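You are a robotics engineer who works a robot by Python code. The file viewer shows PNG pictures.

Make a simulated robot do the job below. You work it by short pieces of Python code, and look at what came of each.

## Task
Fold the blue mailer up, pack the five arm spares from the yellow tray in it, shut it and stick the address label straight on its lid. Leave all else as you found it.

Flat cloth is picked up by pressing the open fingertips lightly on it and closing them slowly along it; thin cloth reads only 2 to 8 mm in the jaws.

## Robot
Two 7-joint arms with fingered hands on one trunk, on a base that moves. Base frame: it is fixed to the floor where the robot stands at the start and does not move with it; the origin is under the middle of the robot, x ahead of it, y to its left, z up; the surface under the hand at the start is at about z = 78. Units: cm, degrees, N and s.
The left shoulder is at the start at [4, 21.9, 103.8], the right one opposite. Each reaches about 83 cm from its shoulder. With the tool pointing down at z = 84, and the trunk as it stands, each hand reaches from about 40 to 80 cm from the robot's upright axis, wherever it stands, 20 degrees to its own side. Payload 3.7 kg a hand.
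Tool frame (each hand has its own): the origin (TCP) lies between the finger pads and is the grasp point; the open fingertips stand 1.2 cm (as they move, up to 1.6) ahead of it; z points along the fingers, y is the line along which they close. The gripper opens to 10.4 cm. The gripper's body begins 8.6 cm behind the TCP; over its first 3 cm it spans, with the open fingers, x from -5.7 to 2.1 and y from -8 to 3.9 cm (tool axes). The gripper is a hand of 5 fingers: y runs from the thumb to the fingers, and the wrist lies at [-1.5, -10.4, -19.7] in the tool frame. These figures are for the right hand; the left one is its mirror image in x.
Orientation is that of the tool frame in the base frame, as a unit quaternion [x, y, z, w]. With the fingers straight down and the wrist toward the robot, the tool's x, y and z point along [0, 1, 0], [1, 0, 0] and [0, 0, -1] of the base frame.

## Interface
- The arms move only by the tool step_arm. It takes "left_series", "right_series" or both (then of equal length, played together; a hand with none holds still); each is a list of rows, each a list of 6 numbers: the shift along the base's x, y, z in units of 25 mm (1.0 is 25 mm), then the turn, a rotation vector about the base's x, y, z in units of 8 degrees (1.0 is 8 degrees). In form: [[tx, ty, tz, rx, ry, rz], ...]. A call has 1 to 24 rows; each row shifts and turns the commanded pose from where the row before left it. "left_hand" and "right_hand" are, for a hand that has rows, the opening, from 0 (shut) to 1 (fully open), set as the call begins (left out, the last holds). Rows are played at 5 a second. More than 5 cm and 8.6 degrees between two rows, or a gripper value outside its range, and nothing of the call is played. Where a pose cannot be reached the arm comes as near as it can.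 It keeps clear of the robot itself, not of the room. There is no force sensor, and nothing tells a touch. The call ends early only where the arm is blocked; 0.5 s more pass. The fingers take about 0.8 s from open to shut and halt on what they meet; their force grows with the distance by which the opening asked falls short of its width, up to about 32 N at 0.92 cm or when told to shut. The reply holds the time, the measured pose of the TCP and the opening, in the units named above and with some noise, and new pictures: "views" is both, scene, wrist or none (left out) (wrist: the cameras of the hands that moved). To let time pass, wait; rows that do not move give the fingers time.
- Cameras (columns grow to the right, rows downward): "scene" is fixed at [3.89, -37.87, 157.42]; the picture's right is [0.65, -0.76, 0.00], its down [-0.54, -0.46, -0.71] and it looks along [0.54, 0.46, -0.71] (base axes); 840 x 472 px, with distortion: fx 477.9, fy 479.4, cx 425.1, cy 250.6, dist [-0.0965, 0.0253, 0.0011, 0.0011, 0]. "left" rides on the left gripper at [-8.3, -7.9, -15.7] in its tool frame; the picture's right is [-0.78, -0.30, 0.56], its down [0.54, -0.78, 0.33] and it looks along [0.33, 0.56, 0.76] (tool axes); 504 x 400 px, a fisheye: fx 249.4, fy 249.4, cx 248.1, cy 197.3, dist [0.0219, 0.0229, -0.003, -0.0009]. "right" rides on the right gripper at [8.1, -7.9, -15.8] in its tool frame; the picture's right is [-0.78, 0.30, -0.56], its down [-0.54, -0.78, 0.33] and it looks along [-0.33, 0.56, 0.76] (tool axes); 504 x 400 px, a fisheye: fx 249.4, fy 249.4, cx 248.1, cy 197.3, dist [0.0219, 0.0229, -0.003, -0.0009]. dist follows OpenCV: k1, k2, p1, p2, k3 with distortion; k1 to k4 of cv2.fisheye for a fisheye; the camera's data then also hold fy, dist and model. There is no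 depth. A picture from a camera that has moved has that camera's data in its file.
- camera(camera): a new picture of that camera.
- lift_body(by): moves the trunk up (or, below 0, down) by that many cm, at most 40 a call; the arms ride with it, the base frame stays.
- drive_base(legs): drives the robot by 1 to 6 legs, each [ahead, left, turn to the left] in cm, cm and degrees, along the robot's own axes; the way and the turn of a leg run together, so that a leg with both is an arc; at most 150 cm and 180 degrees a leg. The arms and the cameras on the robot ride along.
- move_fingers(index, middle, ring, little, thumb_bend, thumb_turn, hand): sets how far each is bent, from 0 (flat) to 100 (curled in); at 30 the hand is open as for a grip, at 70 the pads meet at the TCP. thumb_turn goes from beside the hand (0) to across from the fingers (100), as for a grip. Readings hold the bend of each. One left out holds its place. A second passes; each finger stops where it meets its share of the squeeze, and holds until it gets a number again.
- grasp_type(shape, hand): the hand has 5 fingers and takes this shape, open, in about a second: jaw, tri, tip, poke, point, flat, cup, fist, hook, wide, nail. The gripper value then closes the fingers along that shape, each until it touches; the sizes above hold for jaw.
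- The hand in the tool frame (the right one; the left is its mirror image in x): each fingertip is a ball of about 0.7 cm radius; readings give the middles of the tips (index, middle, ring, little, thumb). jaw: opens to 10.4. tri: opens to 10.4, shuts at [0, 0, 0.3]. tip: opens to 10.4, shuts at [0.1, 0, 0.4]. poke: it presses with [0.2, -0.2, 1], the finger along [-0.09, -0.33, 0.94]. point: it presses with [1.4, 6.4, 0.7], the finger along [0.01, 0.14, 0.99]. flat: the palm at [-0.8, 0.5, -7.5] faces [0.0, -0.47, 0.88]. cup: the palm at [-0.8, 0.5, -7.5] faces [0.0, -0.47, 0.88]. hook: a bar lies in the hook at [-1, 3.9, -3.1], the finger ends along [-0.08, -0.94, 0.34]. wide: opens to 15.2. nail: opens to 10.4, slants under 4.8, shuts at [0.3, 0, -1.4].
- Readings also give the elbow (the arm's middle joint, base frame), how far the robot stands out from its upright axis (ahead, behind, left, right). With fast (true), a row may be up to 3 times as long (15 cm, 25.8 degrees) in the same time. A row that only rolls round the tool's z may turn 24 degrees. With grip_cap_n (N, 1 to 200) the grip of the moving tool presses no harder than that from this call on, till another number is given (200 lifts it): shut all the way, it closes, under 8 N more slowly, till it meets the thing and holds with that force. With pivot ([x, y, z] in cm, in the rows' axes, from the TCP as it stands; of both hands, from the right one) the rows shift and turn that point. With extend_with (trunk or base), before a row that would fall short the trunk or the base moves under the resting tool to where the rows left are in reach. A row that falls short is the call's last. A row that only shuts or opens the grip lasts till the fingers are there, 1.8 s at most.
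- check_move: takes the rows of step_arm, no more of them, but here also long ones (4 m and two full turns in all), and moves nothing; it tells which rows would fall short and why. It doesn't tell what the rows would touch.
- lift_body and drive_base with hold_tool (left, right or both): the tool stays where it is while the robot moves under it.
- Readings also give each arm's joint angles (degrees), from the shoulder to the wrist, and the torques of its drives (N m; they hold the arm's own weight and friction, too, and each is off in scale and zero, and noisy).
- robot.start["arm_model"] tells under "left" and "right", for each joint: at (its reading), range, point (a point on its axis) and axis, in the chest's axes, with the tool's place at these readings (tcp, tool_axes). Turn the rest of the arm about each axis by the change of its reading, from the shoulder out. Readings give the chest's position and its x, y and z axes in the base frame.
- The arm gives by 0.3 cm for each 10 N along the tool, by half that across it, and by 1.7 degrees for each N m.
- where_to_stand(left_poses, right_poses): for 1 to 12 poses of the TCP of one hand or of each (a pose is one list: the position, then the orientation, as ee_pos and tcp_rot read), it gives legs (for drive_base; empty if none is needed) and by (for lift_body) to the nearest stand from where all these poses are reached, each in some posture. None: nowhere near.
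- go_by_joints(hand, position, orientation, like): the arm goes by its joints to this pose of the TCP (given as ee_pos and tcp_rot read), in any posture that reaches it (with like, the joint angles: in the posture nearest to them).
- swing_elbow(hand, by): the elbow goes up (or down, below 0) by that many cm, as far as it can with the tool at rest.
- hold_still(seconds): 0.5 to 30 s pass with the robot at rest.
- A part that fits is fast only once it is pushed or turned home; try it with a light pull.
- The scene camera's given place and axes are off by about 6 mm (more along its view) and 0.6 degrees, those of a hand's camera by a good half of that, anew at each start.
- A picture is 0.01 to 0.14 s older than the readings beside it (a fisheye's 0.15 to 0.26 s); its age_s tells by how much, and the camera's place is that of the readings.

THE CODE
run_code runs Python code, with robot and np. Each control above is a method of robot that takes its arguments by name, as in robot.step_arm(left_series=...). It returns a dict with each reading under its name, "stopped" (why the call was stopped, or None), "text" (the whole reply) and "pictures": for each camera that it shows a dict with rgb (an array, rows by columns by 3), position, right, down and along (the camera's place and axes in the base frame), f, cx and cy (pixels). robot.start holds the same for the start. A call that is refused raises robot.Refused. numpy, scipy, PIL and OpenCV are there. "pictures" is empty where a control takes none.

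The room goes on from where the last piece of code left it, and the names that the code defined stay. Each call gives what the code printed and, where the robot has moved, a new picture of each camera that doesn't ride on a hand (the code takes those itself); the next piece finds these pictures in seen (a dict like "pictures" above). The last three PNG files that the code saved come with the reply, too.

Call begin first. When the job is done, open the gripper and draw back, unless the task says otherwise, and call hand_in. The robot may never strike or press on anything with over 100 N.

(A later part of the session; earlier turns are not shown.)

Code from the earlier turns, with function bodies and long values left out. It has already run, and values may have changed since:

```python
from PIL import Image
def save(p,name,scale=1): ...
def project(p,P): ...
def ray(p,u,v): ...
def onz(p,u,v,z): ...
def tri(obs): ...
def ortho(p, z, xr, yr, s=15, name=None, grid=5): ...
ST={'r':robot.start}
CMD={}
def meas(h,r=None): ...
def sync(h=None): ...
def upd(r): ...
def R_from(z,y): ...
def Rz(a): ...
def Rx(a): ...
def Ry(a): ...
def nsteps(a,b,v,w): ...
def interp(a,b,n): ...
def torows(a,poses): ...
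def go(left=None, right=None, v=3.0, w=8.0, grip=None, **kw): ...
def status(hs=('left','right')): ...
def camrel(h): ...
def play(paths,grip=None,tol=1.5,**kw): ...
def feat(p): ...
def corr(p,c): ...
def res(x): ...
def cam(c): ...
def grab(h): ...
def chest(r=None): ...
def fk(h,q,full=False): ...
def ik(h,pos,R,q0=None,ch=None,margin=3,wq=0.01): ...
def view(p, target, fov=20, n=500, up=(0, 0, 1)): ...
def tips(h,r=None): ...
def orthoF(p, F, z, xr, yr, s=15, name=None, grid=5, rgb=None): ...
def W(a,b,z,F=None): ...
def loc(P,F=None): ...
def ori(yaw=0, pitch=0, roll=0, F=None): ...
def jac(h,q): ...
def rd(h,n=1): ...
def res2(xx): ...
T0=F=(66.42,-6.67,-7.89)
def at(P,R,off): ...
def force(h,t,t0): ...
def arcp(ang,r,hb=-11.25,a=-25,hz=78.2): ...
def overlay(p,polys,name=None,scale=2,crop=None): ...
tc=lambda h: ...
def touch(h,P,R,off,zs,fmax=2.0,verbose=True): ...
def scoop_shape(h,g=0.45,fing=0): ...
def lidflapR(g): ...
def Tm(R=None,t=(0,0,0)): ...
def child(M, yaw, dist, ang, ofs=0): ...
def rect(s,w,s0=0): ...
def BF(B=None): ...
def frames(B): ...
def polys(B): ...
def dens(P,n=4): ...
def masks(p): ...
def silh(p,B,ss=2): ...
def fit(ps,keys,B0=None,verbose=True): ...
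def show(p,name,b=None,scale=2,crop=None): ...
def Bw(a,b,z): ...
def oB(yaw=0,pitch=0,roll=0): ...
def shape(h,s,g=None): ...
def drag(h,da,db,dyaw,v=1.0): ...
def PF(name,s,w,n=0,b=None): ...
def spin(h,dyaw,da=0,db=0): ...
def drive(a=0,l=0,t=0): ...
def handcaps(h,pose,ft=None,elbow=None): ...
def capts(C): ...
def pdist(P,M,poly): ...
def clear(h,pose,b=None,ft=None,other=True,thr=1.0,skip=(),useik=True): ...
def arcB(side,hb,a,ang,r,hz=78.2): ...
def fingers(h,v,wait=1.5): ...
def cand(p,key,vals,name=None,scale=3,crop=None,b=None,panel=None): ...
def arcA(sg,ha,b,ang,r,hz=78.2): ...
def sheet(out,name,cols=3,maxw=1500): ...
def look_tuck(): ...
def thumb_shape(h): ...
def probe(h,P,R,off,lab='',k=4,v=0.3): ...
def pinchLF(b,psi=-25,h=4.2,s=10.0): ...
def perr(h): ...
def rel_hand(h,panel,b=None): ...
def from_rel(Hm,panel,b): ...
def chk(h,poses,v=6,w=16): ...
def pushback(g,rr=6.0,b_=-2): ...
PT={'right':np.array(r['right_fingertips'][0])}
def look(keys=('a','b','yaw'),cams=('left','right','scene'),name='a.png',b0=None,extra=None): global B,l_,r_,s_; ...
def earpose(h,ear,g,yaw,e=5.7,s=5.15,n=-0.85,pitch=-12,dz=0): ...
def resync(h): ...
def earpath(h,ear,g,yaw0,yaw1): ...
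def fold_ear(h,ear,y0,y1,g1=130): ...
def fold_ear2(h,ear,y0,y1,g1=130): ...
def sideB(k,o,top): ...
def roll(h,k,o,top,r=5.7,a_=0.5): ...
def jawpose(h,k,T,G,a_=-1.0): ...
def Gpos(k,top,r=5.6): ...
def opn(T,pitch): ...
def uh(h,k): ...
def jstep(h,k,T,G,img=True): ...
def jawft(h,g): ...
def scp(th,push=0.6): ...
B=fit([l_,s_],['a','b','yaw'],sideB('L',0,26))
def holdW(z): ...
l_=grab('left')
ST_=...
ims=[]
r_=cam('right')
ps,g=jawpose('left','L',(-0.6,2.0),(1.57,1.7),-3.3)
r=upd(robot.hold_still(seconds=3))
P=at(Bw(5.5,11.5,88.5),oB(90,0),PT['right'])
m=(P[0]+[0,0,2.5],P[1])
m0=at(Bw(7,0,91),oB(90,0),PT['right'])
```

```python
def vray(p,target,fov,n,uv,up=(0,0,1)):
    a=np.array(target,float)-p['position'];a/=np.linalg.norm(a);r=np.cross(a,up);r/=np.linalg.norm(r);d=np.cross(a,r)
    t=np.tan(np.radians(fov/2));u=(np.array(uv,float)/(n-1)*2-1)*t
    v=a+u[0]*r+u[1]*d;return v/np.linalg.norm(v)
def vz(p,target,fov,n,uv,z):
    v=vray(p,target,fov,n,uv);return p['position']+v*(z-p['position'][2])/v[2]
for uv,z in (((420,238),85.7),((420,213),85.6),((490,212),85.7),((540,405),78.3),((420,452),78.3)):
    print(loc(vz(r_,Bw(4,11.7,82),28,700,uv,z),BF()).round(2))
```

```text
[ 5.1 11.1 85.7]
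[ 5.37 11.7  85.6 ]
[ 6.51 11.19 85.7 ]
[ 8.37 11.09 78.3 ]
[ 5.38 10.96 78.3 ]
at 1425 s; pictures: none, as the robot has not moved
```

```python
ims=[]
def pt(z): return at(Bw(5.5,11.3,z),oB(90,0),PT['right'])
go(right=pt(87),v=1)
for z in (86.3,85.8,85.3):
    go(right=[pt(z)]*2,v=0.6);print(z,perr('right'),uh('right','L')[0])
for g in (0.07,0.03,0.0):
    go(left=[(None,None)]*6,grip={'left':g})
    print(g,ST['r']['left_grip_width'],perr('left'),uh('left','L')[[0,1,4]].ravel(),perr('right'),uh('right','L')[0])
    r_=cam('right');ims.append(view(r_,Bw(4.5,11.2,78.6),12,390))
go(right=[pt(84.9)]*3,v=0.5);print(perr('right'),uh('right','L')[0])
r_=cam('right');ims.append(view(r_,Bw(4.5,11.2,78.6),12,390))
sheet(ims,'a.png',4)
```

```text
86.3 [-0.17 -0.04  0.27] [5.41 1.04 8.58]
85.8 [-0.11  0.01  0.56] [5.47 1.02 8.39]
85.3 [-0.14  0.2   0.9 ] [5.42 0.66 8.14]
0.07 0.73 [ 0.21  0.09 -0.23] [-3.62  1.85  1.39 -1.87  1.92  1.43 -2.93 -0.28  1.79] [-0.16  0.19  0.87] [5.42 0.95 8.15]
0.03 0.65 [ 0.21  0.1  -0.25] [-3.45  1.76  1.42 -1.88  1.91  1.41 -3.01 -0.18  1.82] [-0.17  0.22  0.89] [5.38 0.92 8.14]
0.0 0.41 [ 0.21  0.08 -0.25] [-3.73  1.87  1.32 -2.05  1.91  1.32 -3.01 -0.04  1.9 ] [-0.17  0.16  0.89] [5.38 0.76 8.13]
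[-0.24  0.19  0.97] [5.33 0.72 7.85]
at 1445 s; pictures: scene, a.png
```

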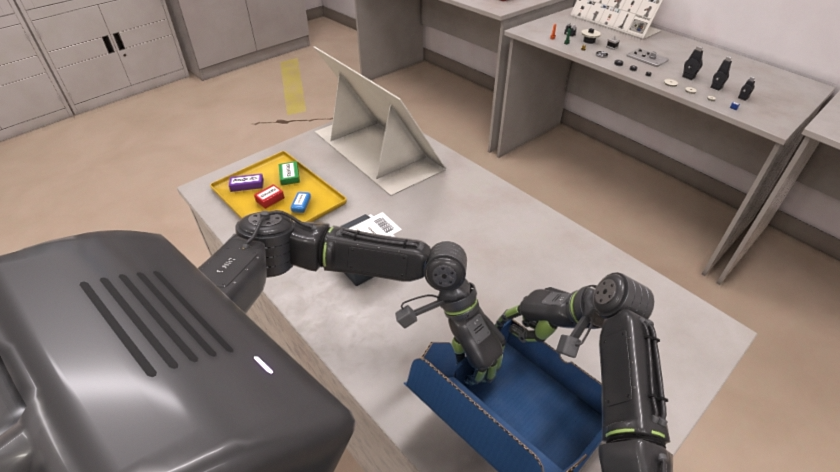

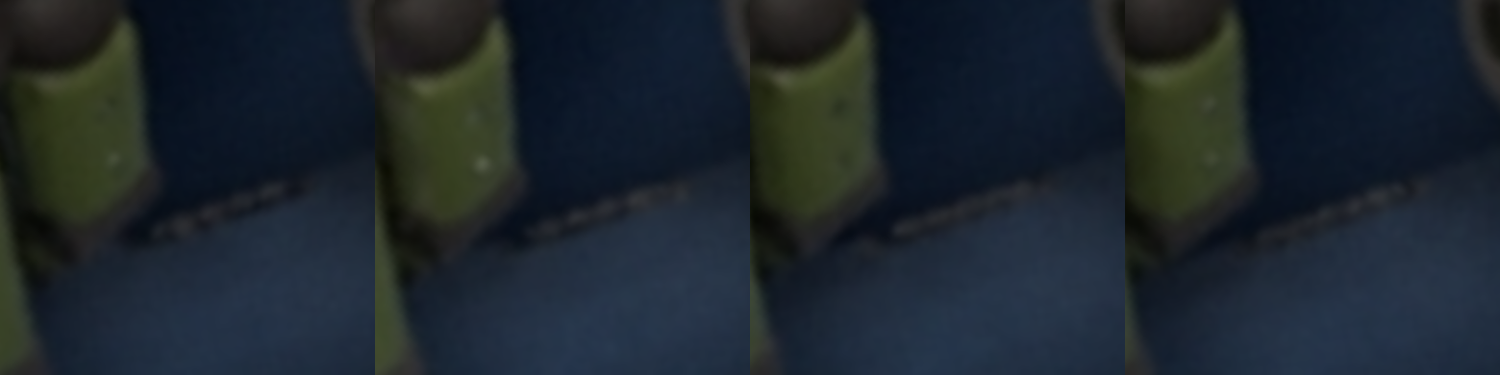

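```python
ims=[]
go(right=[pt(84.7)]*3,v=0.5);print(perr('right'),uh('right','L')[0])
for g in (0.12,0.35):
    go(left=[(None,None)]*5,grip={'left':g})
    print(g,ST['r']['left_grip_width'],perr('left'),perr('right'),uh('right','L')[0])
r_=cam('right');ims.append(view(r_,Bw(4,11.2,82),28,520))
go(right=[pt(86),pt(88)],v=0.6);robot.hold_still(seconds=0.5)
r_=cam('right');ims.append(view(r_,Bw(4,11.2,82),28,520))
sheet(ims,'a.png',2)
```

```text
[-0.2   0.23  1.05] [5.48 0.76 7.74]
0.12 1.45 [ 0.19  0.06 -0.21] [-0.17  0.27  1.27] [5.32 0.82 8.07]
0.35 3.62 [ 0.19  0.08 -0.23] [-0.15  0.26  1.26] [5.39 0.86 7.99]
at 1456 s; pictures: scene, a.png
```

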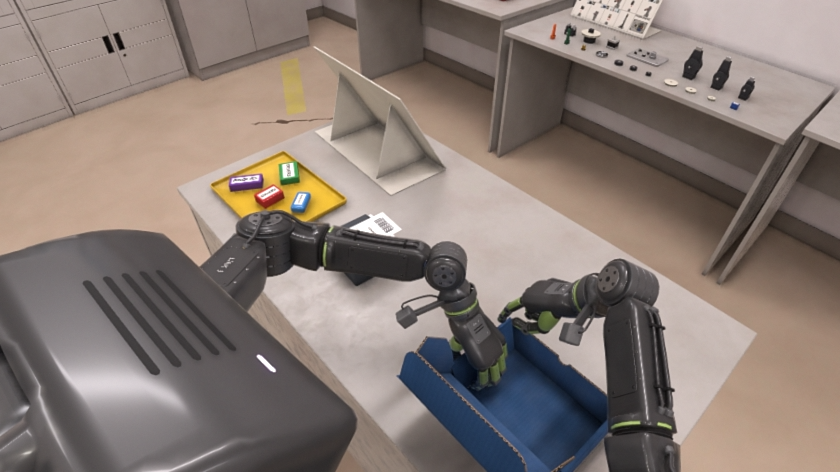

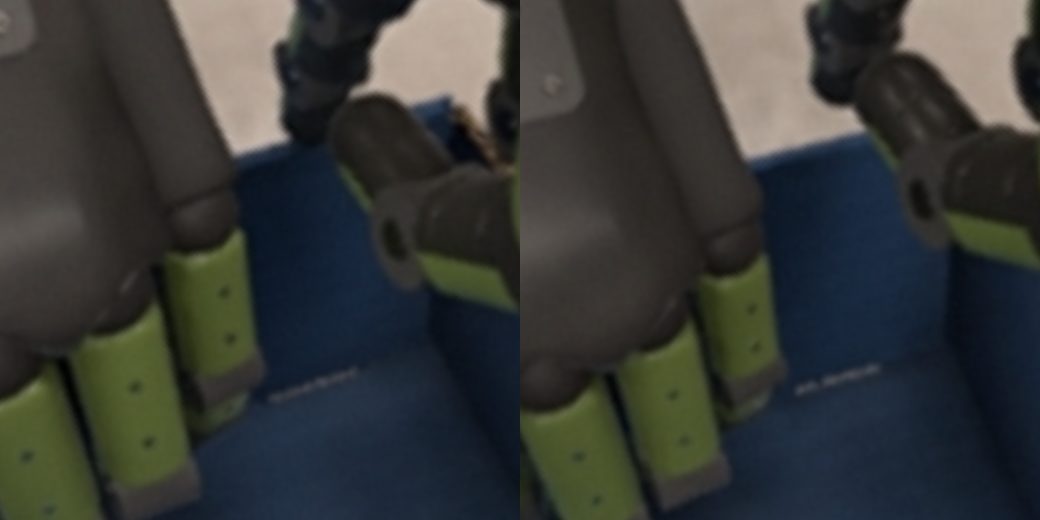

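```python
go(right=pt(89.5),v=1)
go(left=[(None,None)]*6,grip={'left':0.15})
go(left=[(None,None)]*6,grip={'left':0.05})
print(ST['r']['left_grip_width'],perr('left'))
look(name=None);print(uh('left','L')[[0,1,4]].ravel(),uh('right','L')[0])
sheet([show(l_,None),show(r_,None)],'a.png',2)
sheet([view(r_,Bw(4,11.7,82),28,700),view(l_,Bw(-7,11.7,84),28,700)],'b.png',2)
```

```text
0.87 [ 0.23  0.06 -0.22]
fit {'a': -16.27, 'b': -21.25, 'yaw': 1.42} 3410 2239
[-3.68  1.17  1.43 -1.99  1.35  1.55 -3.16 -0.71  1.92] [ 5.12  0.39 11.47]
at 1462 s; pictures: scene, a.png, b.png
```

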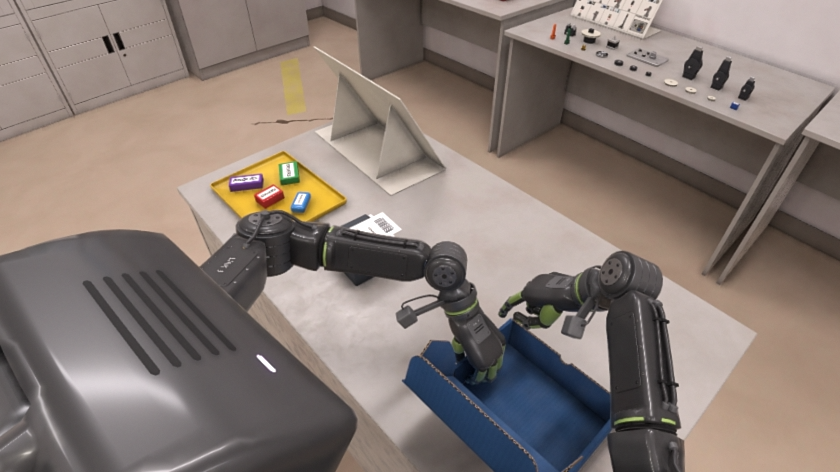

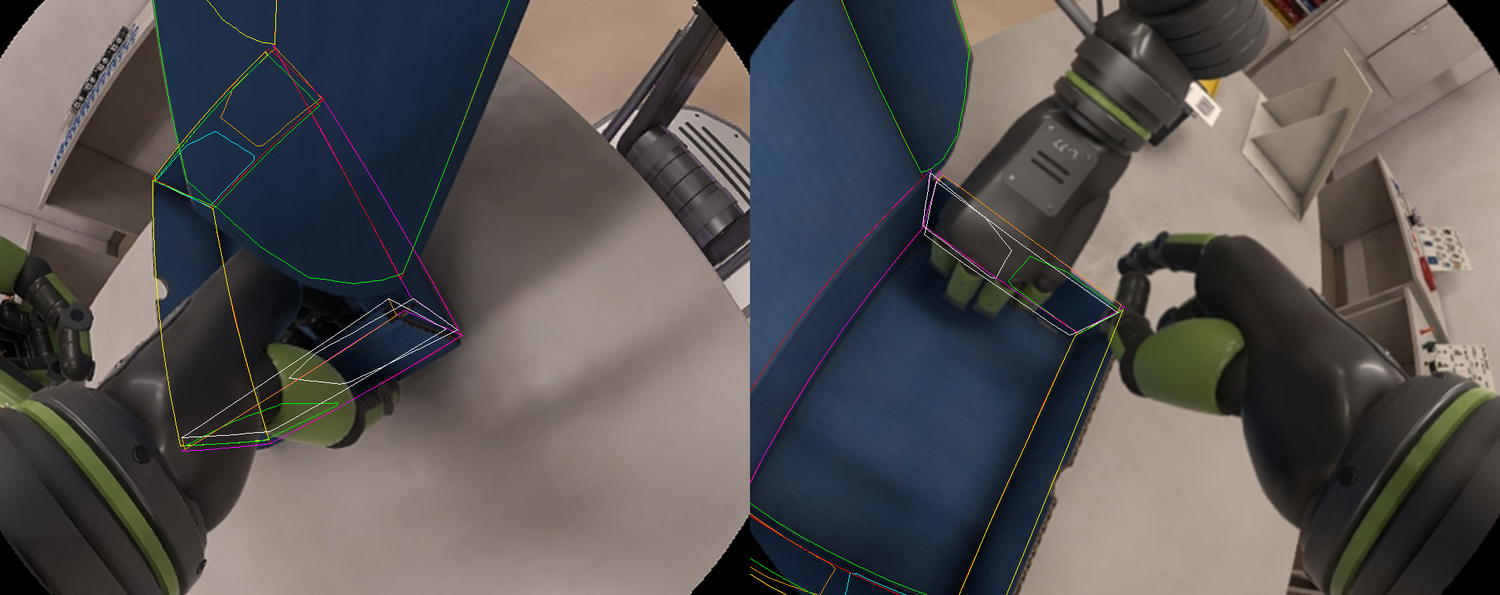

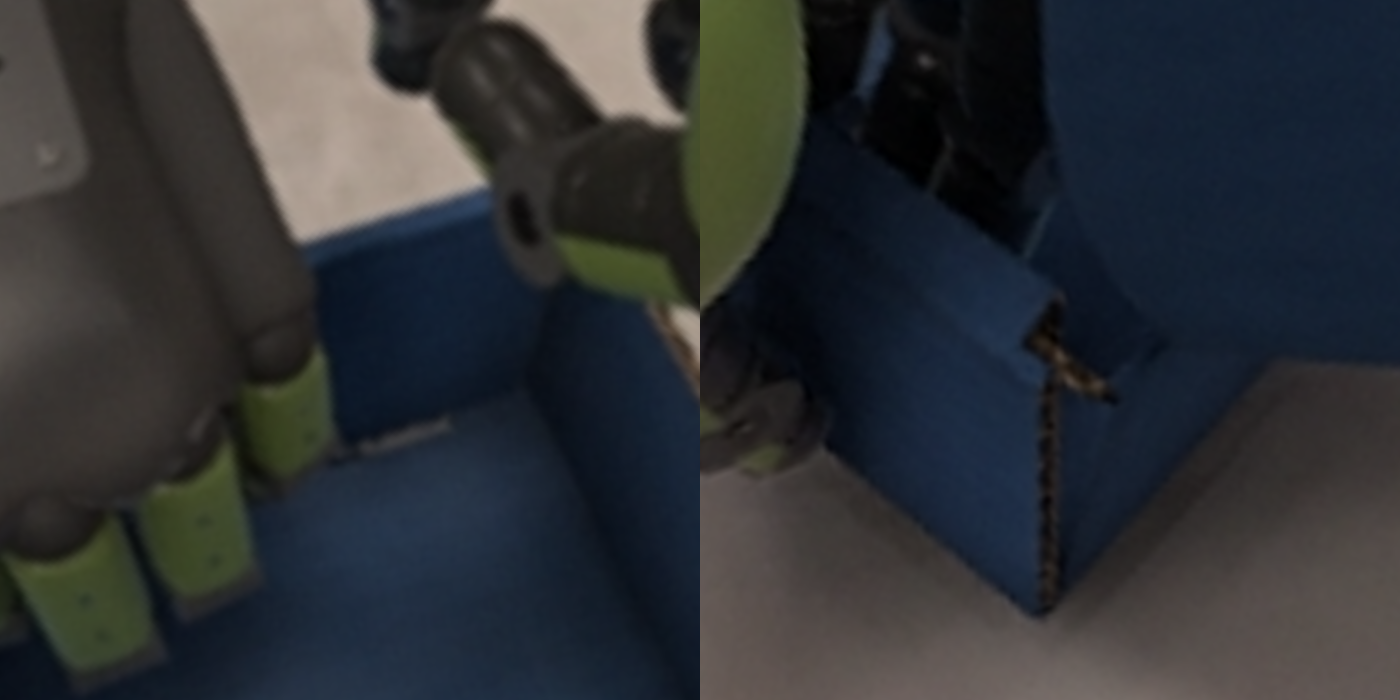

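```python
for uv,z in (((400,240),85.75),((400,210),85.6),((485,212),85.75),((527,385),78.3),((400,448),78.3)):
    print(loc(vz(r_,Bw(4,11.7,82),28,700,uv,z),BF()).round(2))
e=loc(vz(r_,Bw(4,11.7,82),28,700,(400,240),85.75),BF())
bb=e[1]-0.2
def pt(z): return at(Bw(5.2,bb,z),oB(90,-4),PT['right'])
ims=[]
go(right=pt(87),v=1)
for z in (86.3,85.8,85.3):
    go(right=[pt(z)]*2,v=0.6);print(z,perr('right'),loc(tips('right')[0],BF()).round(2))
    r_=cam('right');ims.append(view(r_,Bw(4,11.5,82),28,520))
sheet(ims,'a.png',3)
```

```text
[ 4.83 11.34 85.75]
[ 5.13 12.07 85.6 ]
[ 6.49 11.37 85.75]
[ 8.27 11.49 78.3 ]
[ 4.95 11.04 78.3 ]
86.3 [-0.33 -0.17  0.37] [ 4.93 10.88 86.7 ]
85.8 [-0.24  0.    0.58] [ 4.99 11.29 86.48]
85.3 [-0.14  0.01  0.92] [ 5.09 11.31 86.43]
at 1469 s; pictures: scene, a.png
```

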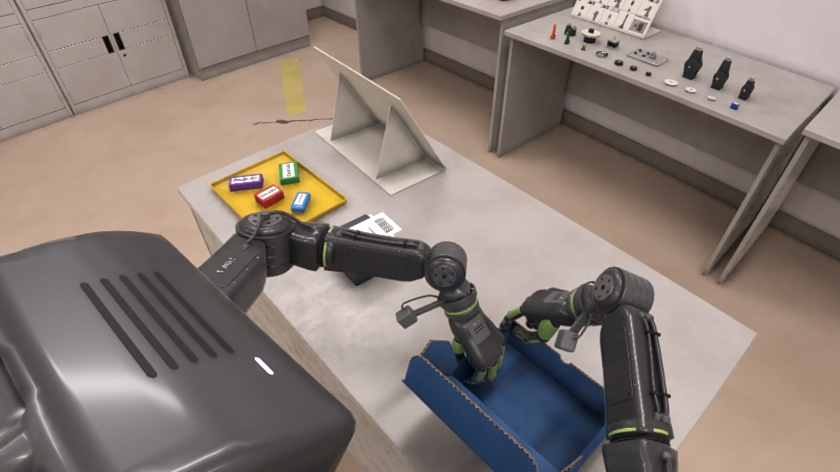

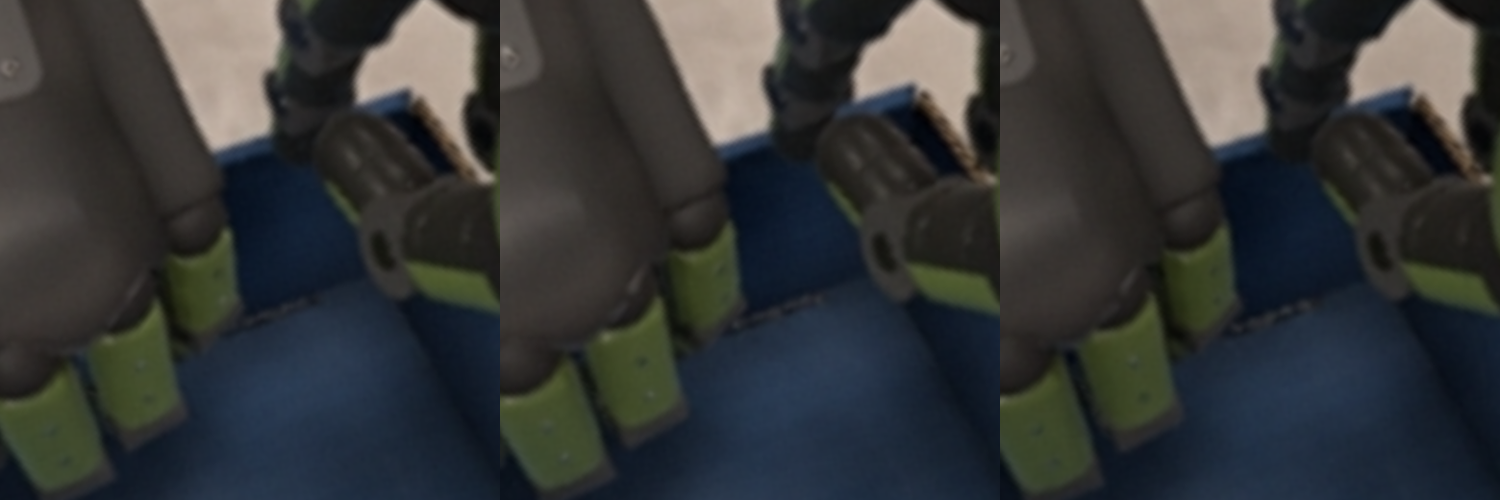

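```python
ims=[]
def rep(lab): 
    T=np.mean([loc(tips('right')[0],BF()) for _ in range(4) if upd(robot.hold_still(seconds=0.5)) or 1],axis=0)
    print(lab,ST['r']['left_grip_width'],perr('right'),T.round(2))
rep('start')
go(right=[pt(84.9)]*2,v=0.5);rep(84.9)
r_=cam('right');ims.append(view(r_,Bw(4,11.5,82),28,520))
go(left=[(None,None)]*6,grip={'left':0.0});rep('g0')
r_=cam('right');ims.append(view(r_,Bw(4,11.5,82),28,520))
go(right=[pt(84.6)]*2,v=0.5);rep(84.6)
r_=cam('right');ims.append(view(r_,Bw(4,11.5,82),28,520))
sheet(ims,'a.png',3)
```

```text
start 0.65 [-0.17  0.01  0.92] [ 5.06 11.28 86.44]
84.9 0.72 [-0.28  0.1   1.01] [ 4.95 11.29 86.22]
g0 0.48 [-0.31 -0.    1.08] [ 4.92 11.25 86.21]
84.6 0.44 [-0.19  0.17  1.26] [ 4.93 11.19 86.19]
at 1485 s; pictures: scene, a.png
```

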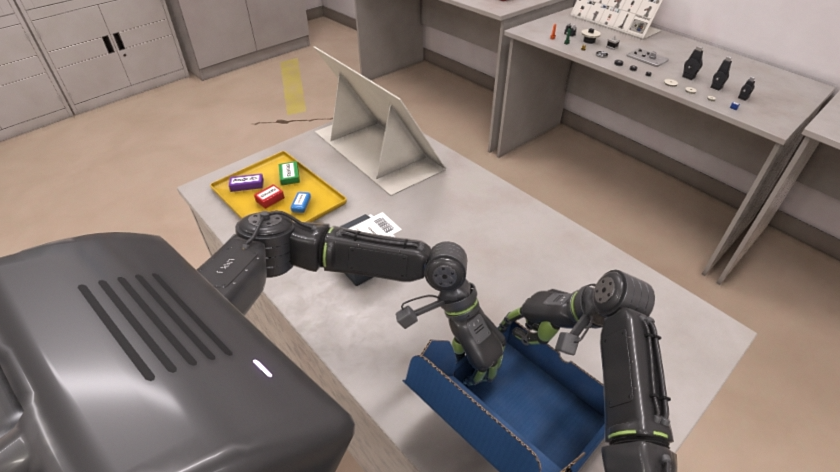

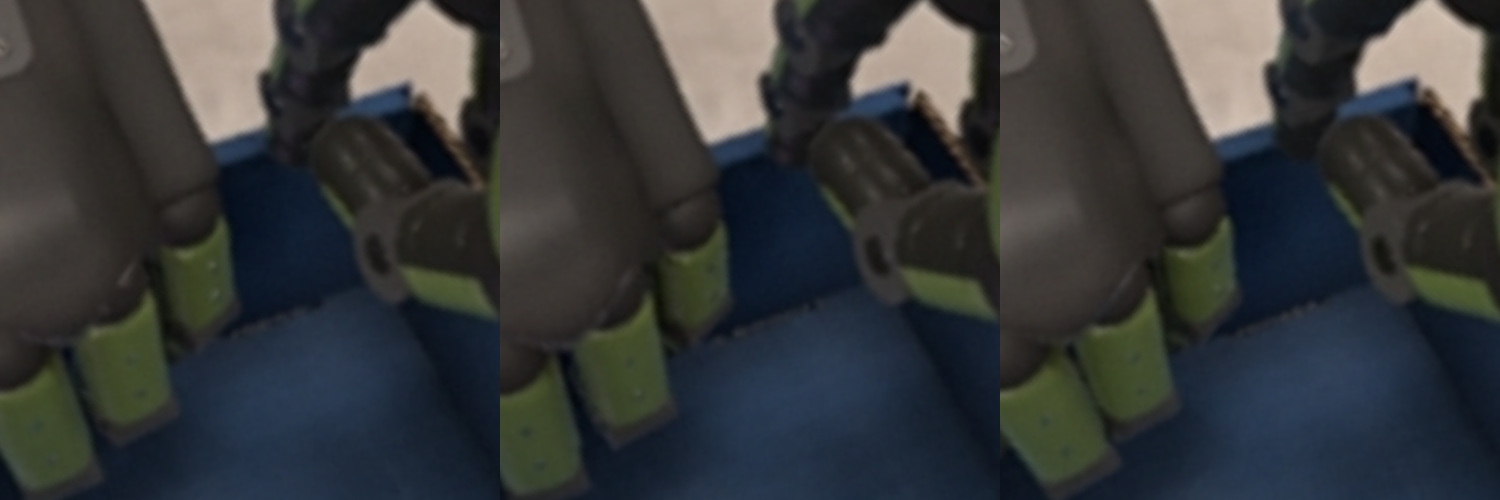

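```python
ims=[]
for g in (0.12,0.35):
    go(left=[(None,None)]*5,grip={'left':g})
    print(g,ST['r']['left_grip_width'],perr('left'),perr('right'),loc(tips('right')[0],BF()).round(2))
r_=cam('right');ims.append(view(r_,Bw(4,11.5,82),28,520))
go(right=[pt(85.8),pt(88.5)],v=0.6);robot.hold_still(seconds=0.5)
r_=cam('right');ims.append(view(r_,Bw(4,11.5,82),28,520))
l_=cam('left');ims.append(view(l_,Bw(-7,11.7,84),28,520))
sheet(ims,'a.png',3)
```

```text
0.12 1.34 [ 0.12  0.   -0.1 ] [-0.27  0.18  1.29] [ 4.99 11.31 86.21]
0.35 3.6 [ 0.1   0.04 -0.09] [-0.18  0.18  1.21] [ 4.97 11.4  86.21]
at 1494 s; pictures: scene, a.png
```

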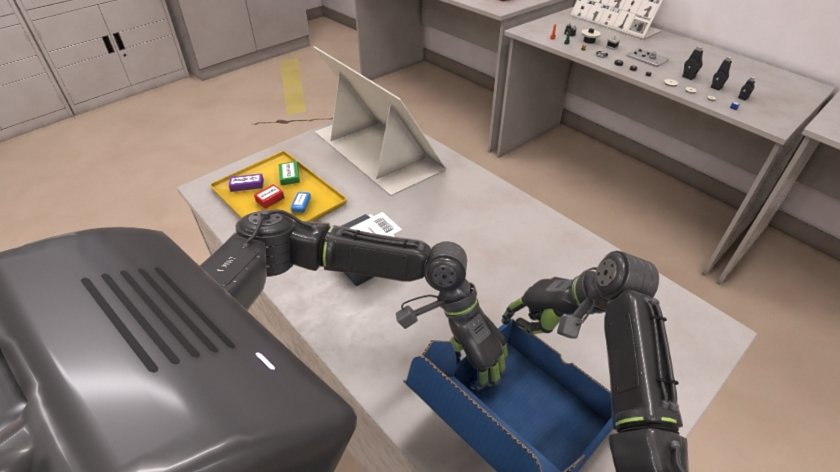

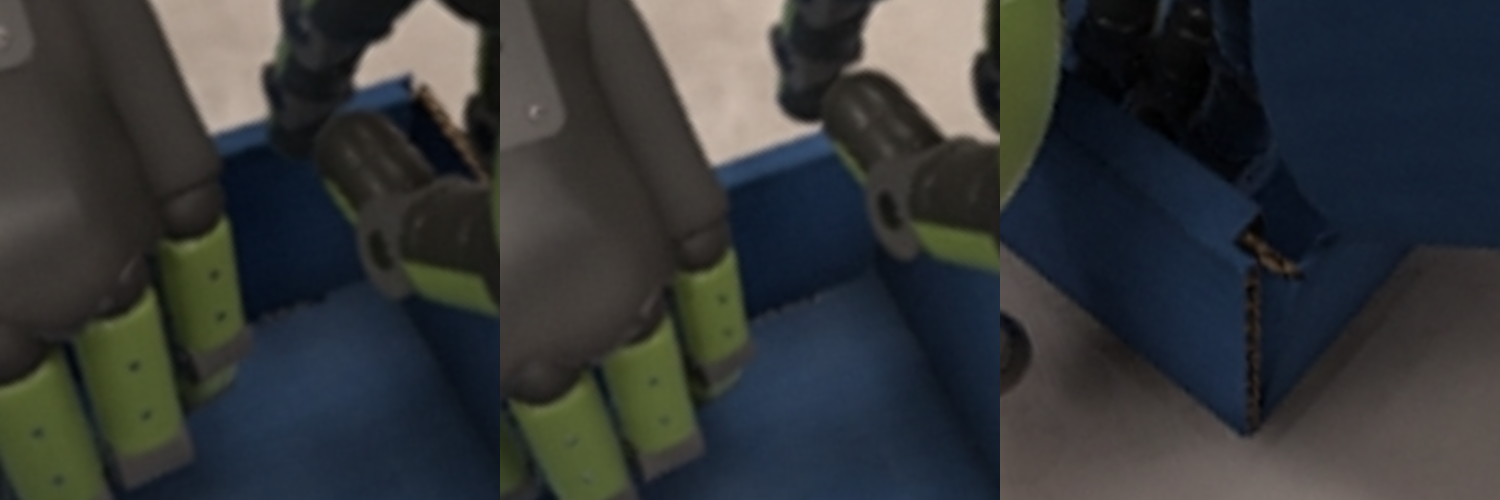

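```python
go(right=[pt(90),at(Bw(6,0,91),oB(90,0),PT['right'])],v=2.5)
pl,Rl=CMD['left']
go(left=[(pl+[0,0,0.8],Rl)]*3,grip={'left':0.5})
print([clear('left',q,thr=0.5) for q in interp(CMD['left'],(pl+(Bw(1.5,0,11)-Bw(0,0,0)),Rl),4)])
go(left=(pl+(Bw(1.5,0,11)-Bw(0,0,0)),Rl),v=1.5)
go(left=(Bw(3,14,93),oB(-90)),right=(Bw(5,-12,93),oB(90)),v=2.5)
look(keys=('a','b','yaw','front','back','lid'),name='b.png')
sheet([view(l_,Bw(0,-11.7,81),34,750),view(r_,Bw(0,11.7,81),34,750)],'a.png',2)
```

```text
[[], [], [], []]
fit {'a': -16.22, 'b': -21.38, 'yaw': 1.19, 'front': 88.5, 'back': 86.0, 'lid': -40.0} 2150 1751
at 1501 s; pictures: scene, b.png, a.png
```

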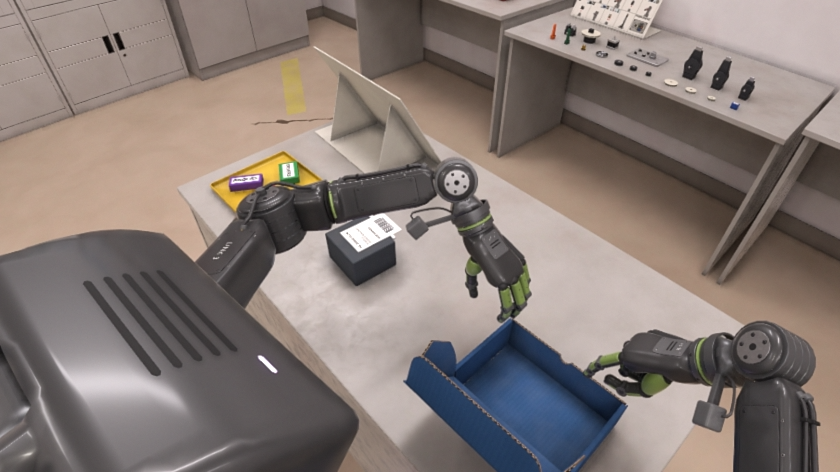

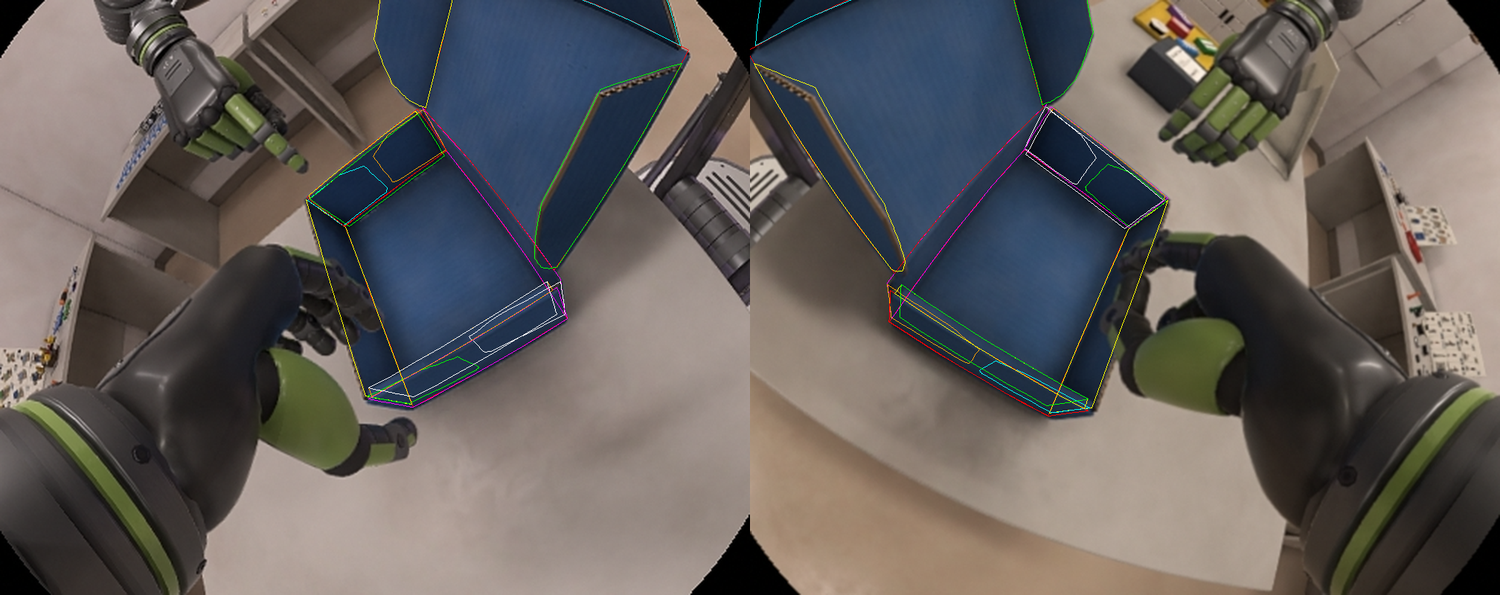

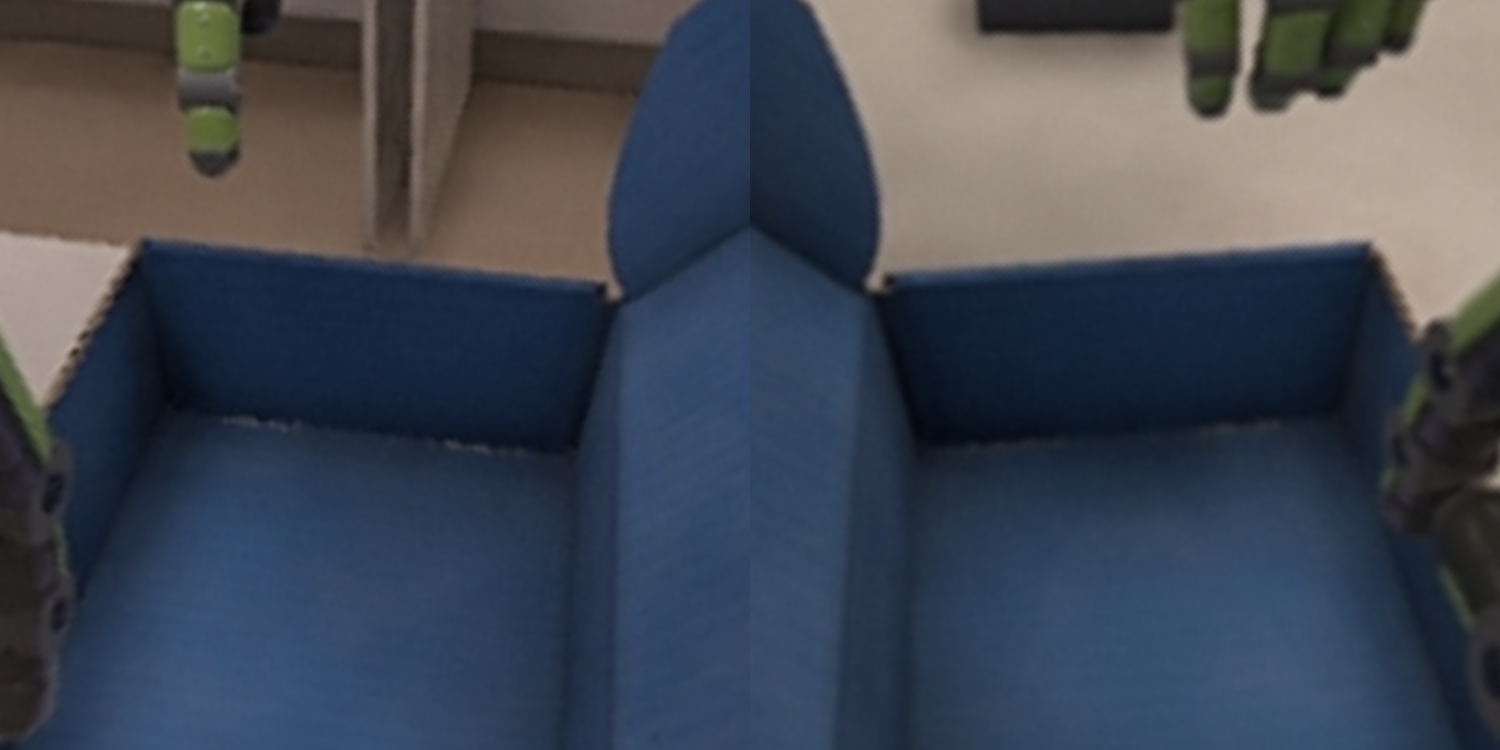

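```python
REF_L=l_;REF_R=r_;REF_poses=dict(CMD);REF_B=dict(B)
s_=cam('scene')
print([k for k in ST['r'].keys()])
print(loc(np.array(ST['r']['chest_pos'])) if 'chest_pos' in ST['r'] else '')
for xy in [(48,48),(53,59),(57,51),(63,63),(54,68)]: print(loc(np.array([*xy,80.])).round(1))
```

```text
['stopped', 'text', 't', 'left_ee_pos', 'left_tcp_rot', 'left_grip_width', 'left_shape', 'left_bend', 'left_fingertips', 'left_joint angles', 'left_joint torques', 'left_elbow', 'right_ee_pos', 'right_tcp_rot', 'right_grip_width', 'right_shape', 'right_bend', 'right_fingertips', 'right_joint angles', 'right_joint torques', 'right_elbow', 'trunk travel left (down, up)', 'robot x, y, heading', 'stands out', 'chest position', 'chest axes', 'pictures']

[-25.8  51.6  80. ]
[-22.3  63.2  80. ]
[-17.2  55.8  80. ]
[-13.   68.5  80. ]
[-22.6  72.3  80. ]
at 1501 s; pictures: none, as the robot has not moved
```

```python
go(left=(W(-14,-3,100),ori(-60)),right=(W(-10,-41,97),ori(75)),v=3)
print(loc(np.array(ST['r']['right_elbow'])),loc(np.array(ST['r']['left_elbow'])),ST['r']['stands out'])
ch0=chest()
for db in (8,16,23):
    c=(ch0[0]+(W(0,db,0)-W(0,0,0)),ch0[1]);q,e1,e2,J=ik('right',*CMD['right'],ch=c);print(db,q.round(),round(e1,2),round(e2,2),loc(J[3]).round(1))
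```

```text
[-36.21 -61.61 104.69] [-40.57  24.01 112.16] [61.6, 36.0, 53.6, 47.3]
8 [ 67.  42. -39.  70.  92. -94. -53.] 0.0 0.01 [-37.9 -56.4 105.4]
16 [ 69.  46. -38.  59.  93. -98. -65.] 0.0 0.01 [-38.9 -50.  106.9]
23 [  75.   46.  -39.   42.   90. -103.  -79.] 0.0 0.01 [-38.4 -43.  109.3]
at 1503 s; pictures: scene
```

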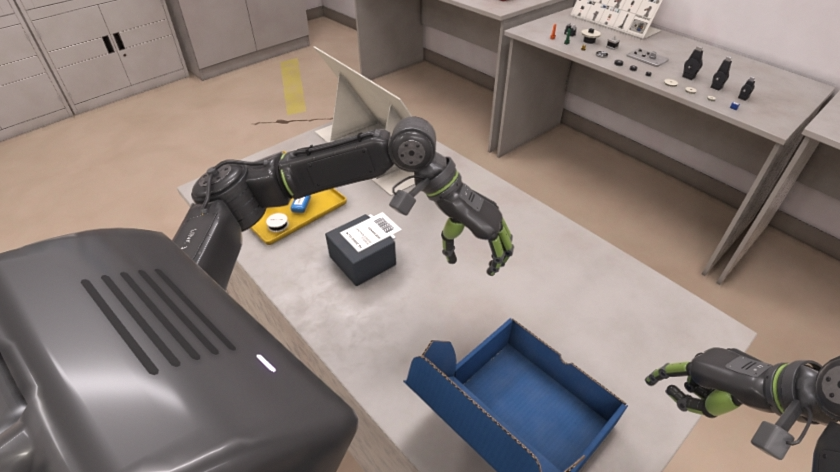

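```python
go(right=(W(-14,-45,100),ori(35)),v=3)
r=upd(robot.drive_base(legs=[[0,23,0]],hold_tool='right'));print(r['stopped']);sync()
x_,y_,h_=r['robot x, y, heading'];print('robot',loc([x_,y_,0])[:2],h_-T0[2]);status()
print(loc(np.array(ST['r']['right_elbow'])),loc(CMD['left'][0]))
```

```text
None
robot [-65.15   0.95] -0.010000000000000675
left pos [55.38 15.   99.8 ] err [0. 0. 0.] rerr [0. 0. 0.] q [83.5, 53.0, -69.5, 95.2, 99.3, -70.3, -19.7] elb [32.48, 45.68, 112.18] w 5.17 bend [50.0, 50.0, 50.0, 50.0, 50.0, 100.0]
right pos [ 46.25 -49.37 100.11] err [0. 0. 0.] rerr [0. 0. 0.] q [58.3, 66.8, -30.3, 76.9, 90.6, -84.5, -32.4] elb [11.12, -49.38, 108.0] w 9.58 bend [29.0, 100.0, 100.0, 100.0, 98.0, 87.0]
[-48.91 -49.9  108.  ] [-13.91  19.95  99.8 ]
at 1509 s; pictures: scene
```

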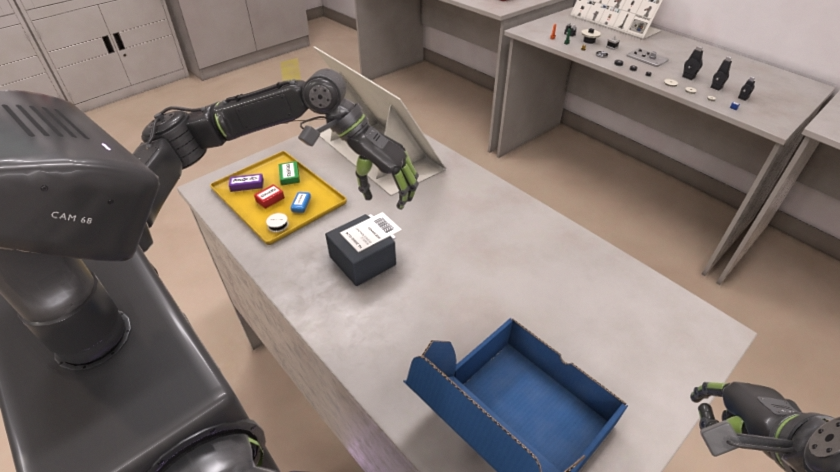

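```python
V1=(W(-19,58,92),ori(20));V2=(W(-20,74,91),ori(50))
for V in (V1,V2): print(clear('left',V),ik('left',*V)[0].round())
go(left=[(W(-18,40,98),ori(-10)),V1],v=3.5)
TA=grab('left')
go(left=V2,v=3)
TB=grab('left');TS=cam('scene')
sheet([orthoF(p,T0,80.5,(-34,-6),(44,80),21) for p in (TA,TB)],'a.png',2)
sheet([Image.fromarray(p['rgb']).resize((756,600)) for p in (TA,TB)],'b.png',2)
print(loc(TA['position']),loc(TB['position']))
```

```text
[] [ 72.  89. -75.  89.  74. -53.  26.]
[] [ 73.  80. -74.  56.  69. -55.  33.]
[-23.11  47.44 108.31] [-18.16  62.72 107.41]
at 1516 s; pictures: scene, a.png, b.png
```

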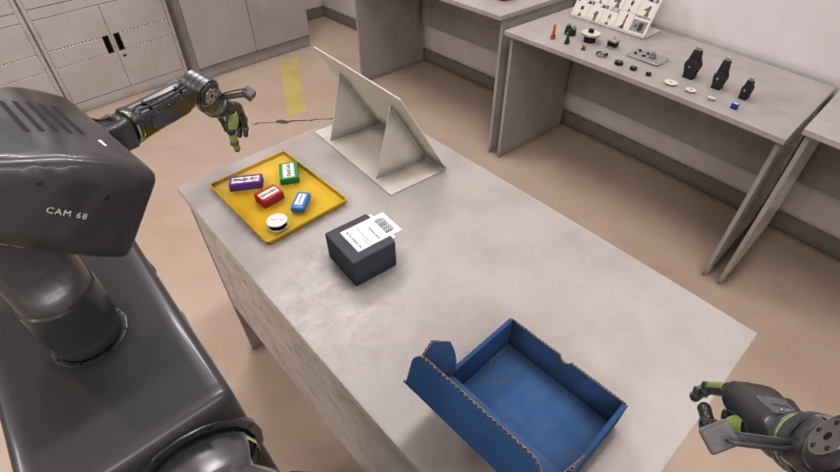

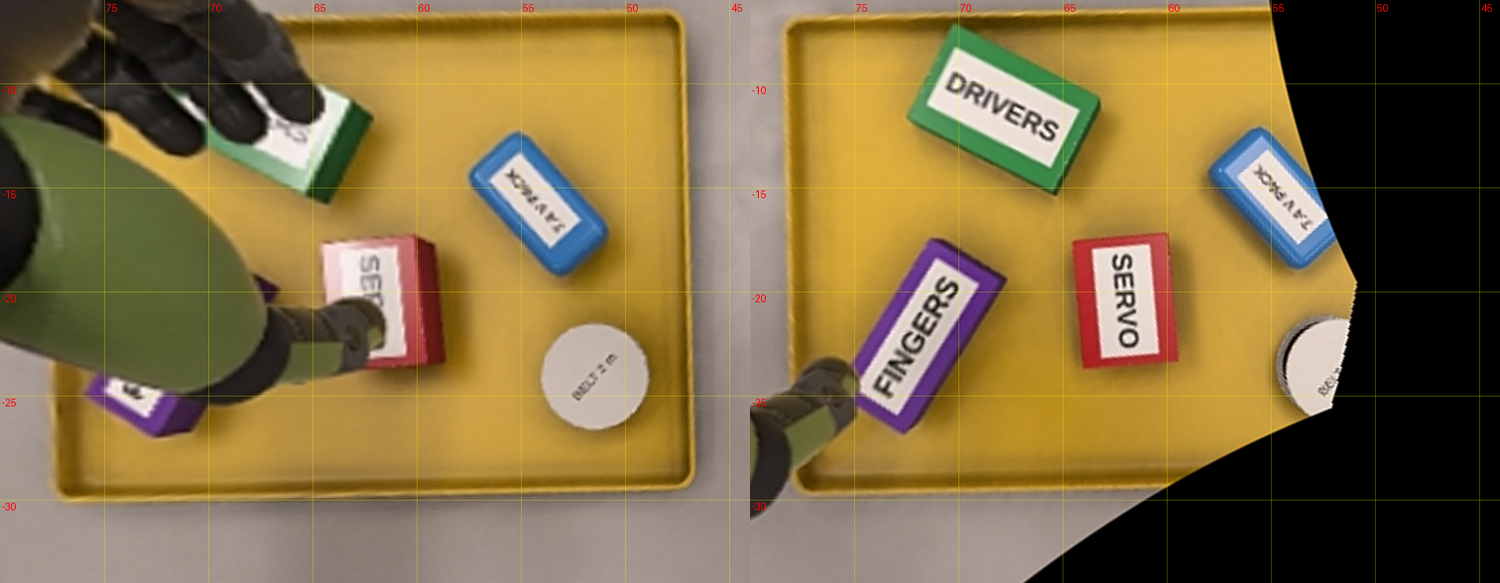

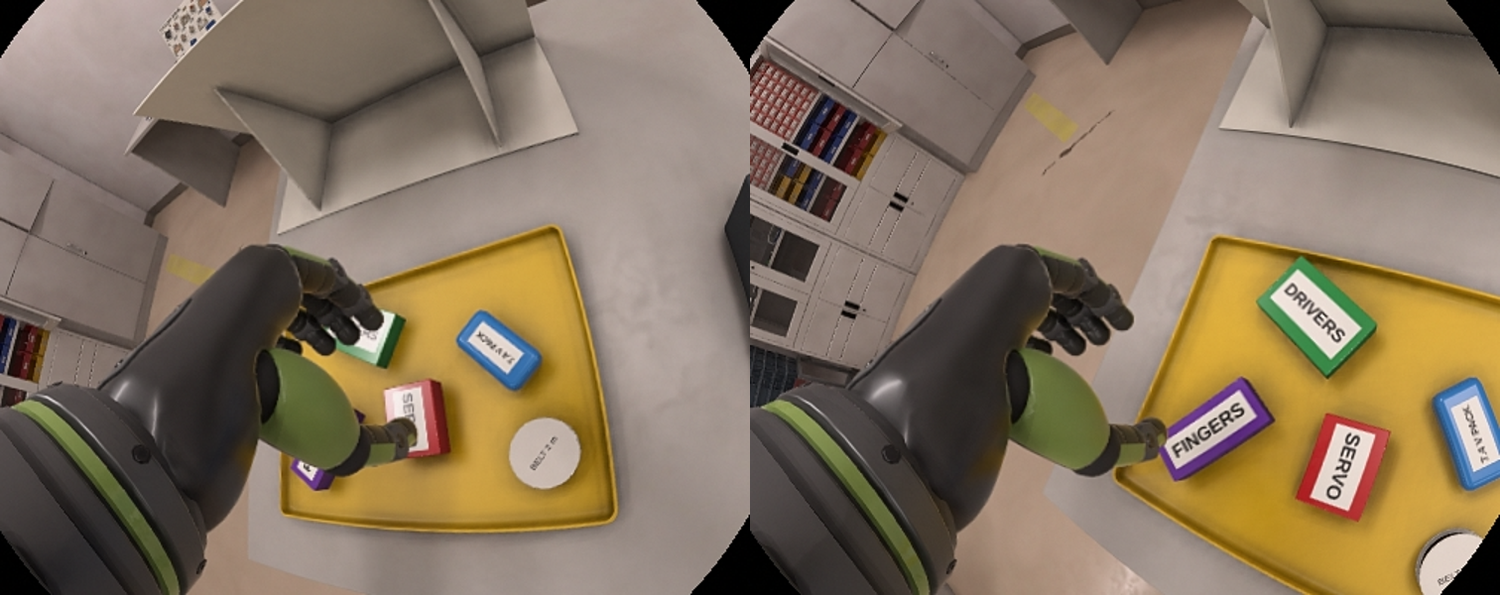

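```python
IT={'green':dict(a=-11.2,b=67.76,L=7.85,Wd=4.97,ang=63,top=80.6),
    'purple':dict(a=-22.1,b=71.9,L=8.75,Wd=3.25,ang=-29,top=80.6),
    'red':dict(a=-20.43,b=61.97,L=6.07,Wd=4.57,ang=4.5,top=80.7),
    'blue':dict(a=-15.8,b=54.22,L=6.6,Wd=3.5,ang=37.7,top=80.3),
    'round':dict(a=-24.05,b=51.5,L=5.2,Wd=5.2,ang=0,top=80.0)}
def irect(d,z=None,F=None):
    c,s=np.cos(np.radians(d['ang'])),np.sin(np.radians(d['ang']))
    return np.array([W(d['a']+c*x*d['L']/2-s*y*d['Wd']/2,d['b']+s*x*d['L']/2+c*y*d['Wd']/2,z or d['top'],F or T0) for x,y in((1,1),(1,-1),(-1,-1),(-1,1),(1,1))])
sheet([overlay(p,[irect(d) for d in IT.values()],None,3,(230,130,504,400)) for p in (TA,TB)],'a.png',2)
overlay(TS,[irect(d) for d in IT.values()],'b.png',6,(200,140,360,250))
shape('left','tri',0.6);r=upd(robot.hold_still(seconds=3));print(r['left_fingertips'],r['left_bend'],r['left_grip_width'])
go(left=[(None,None)]*5,grip={'left':0.35});print(ST['r']['left_fingertips'],ST['r']['left_grip_width'])
```

```text
[[-0.78, 3.78, 0.38], [0.87, 3.78, 0.43], [2.53, -0.7, -5.45], [3.56, -0.78, -6.1], [0.01, -3.88, 0.38]] [46.0, 46.0, 95.0, 96.0, 45.0, 100.0] 6.43
[[-0.77, 2.52, 0.39], [0.94, 2.5, 0.43], [2.53, -0.7, -5.45], [3.77, -0.85, -6.18], [0.03, -2.62, 0.3]] 3.6
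at 1523 s; pictures: scene, a.png, b.png
```

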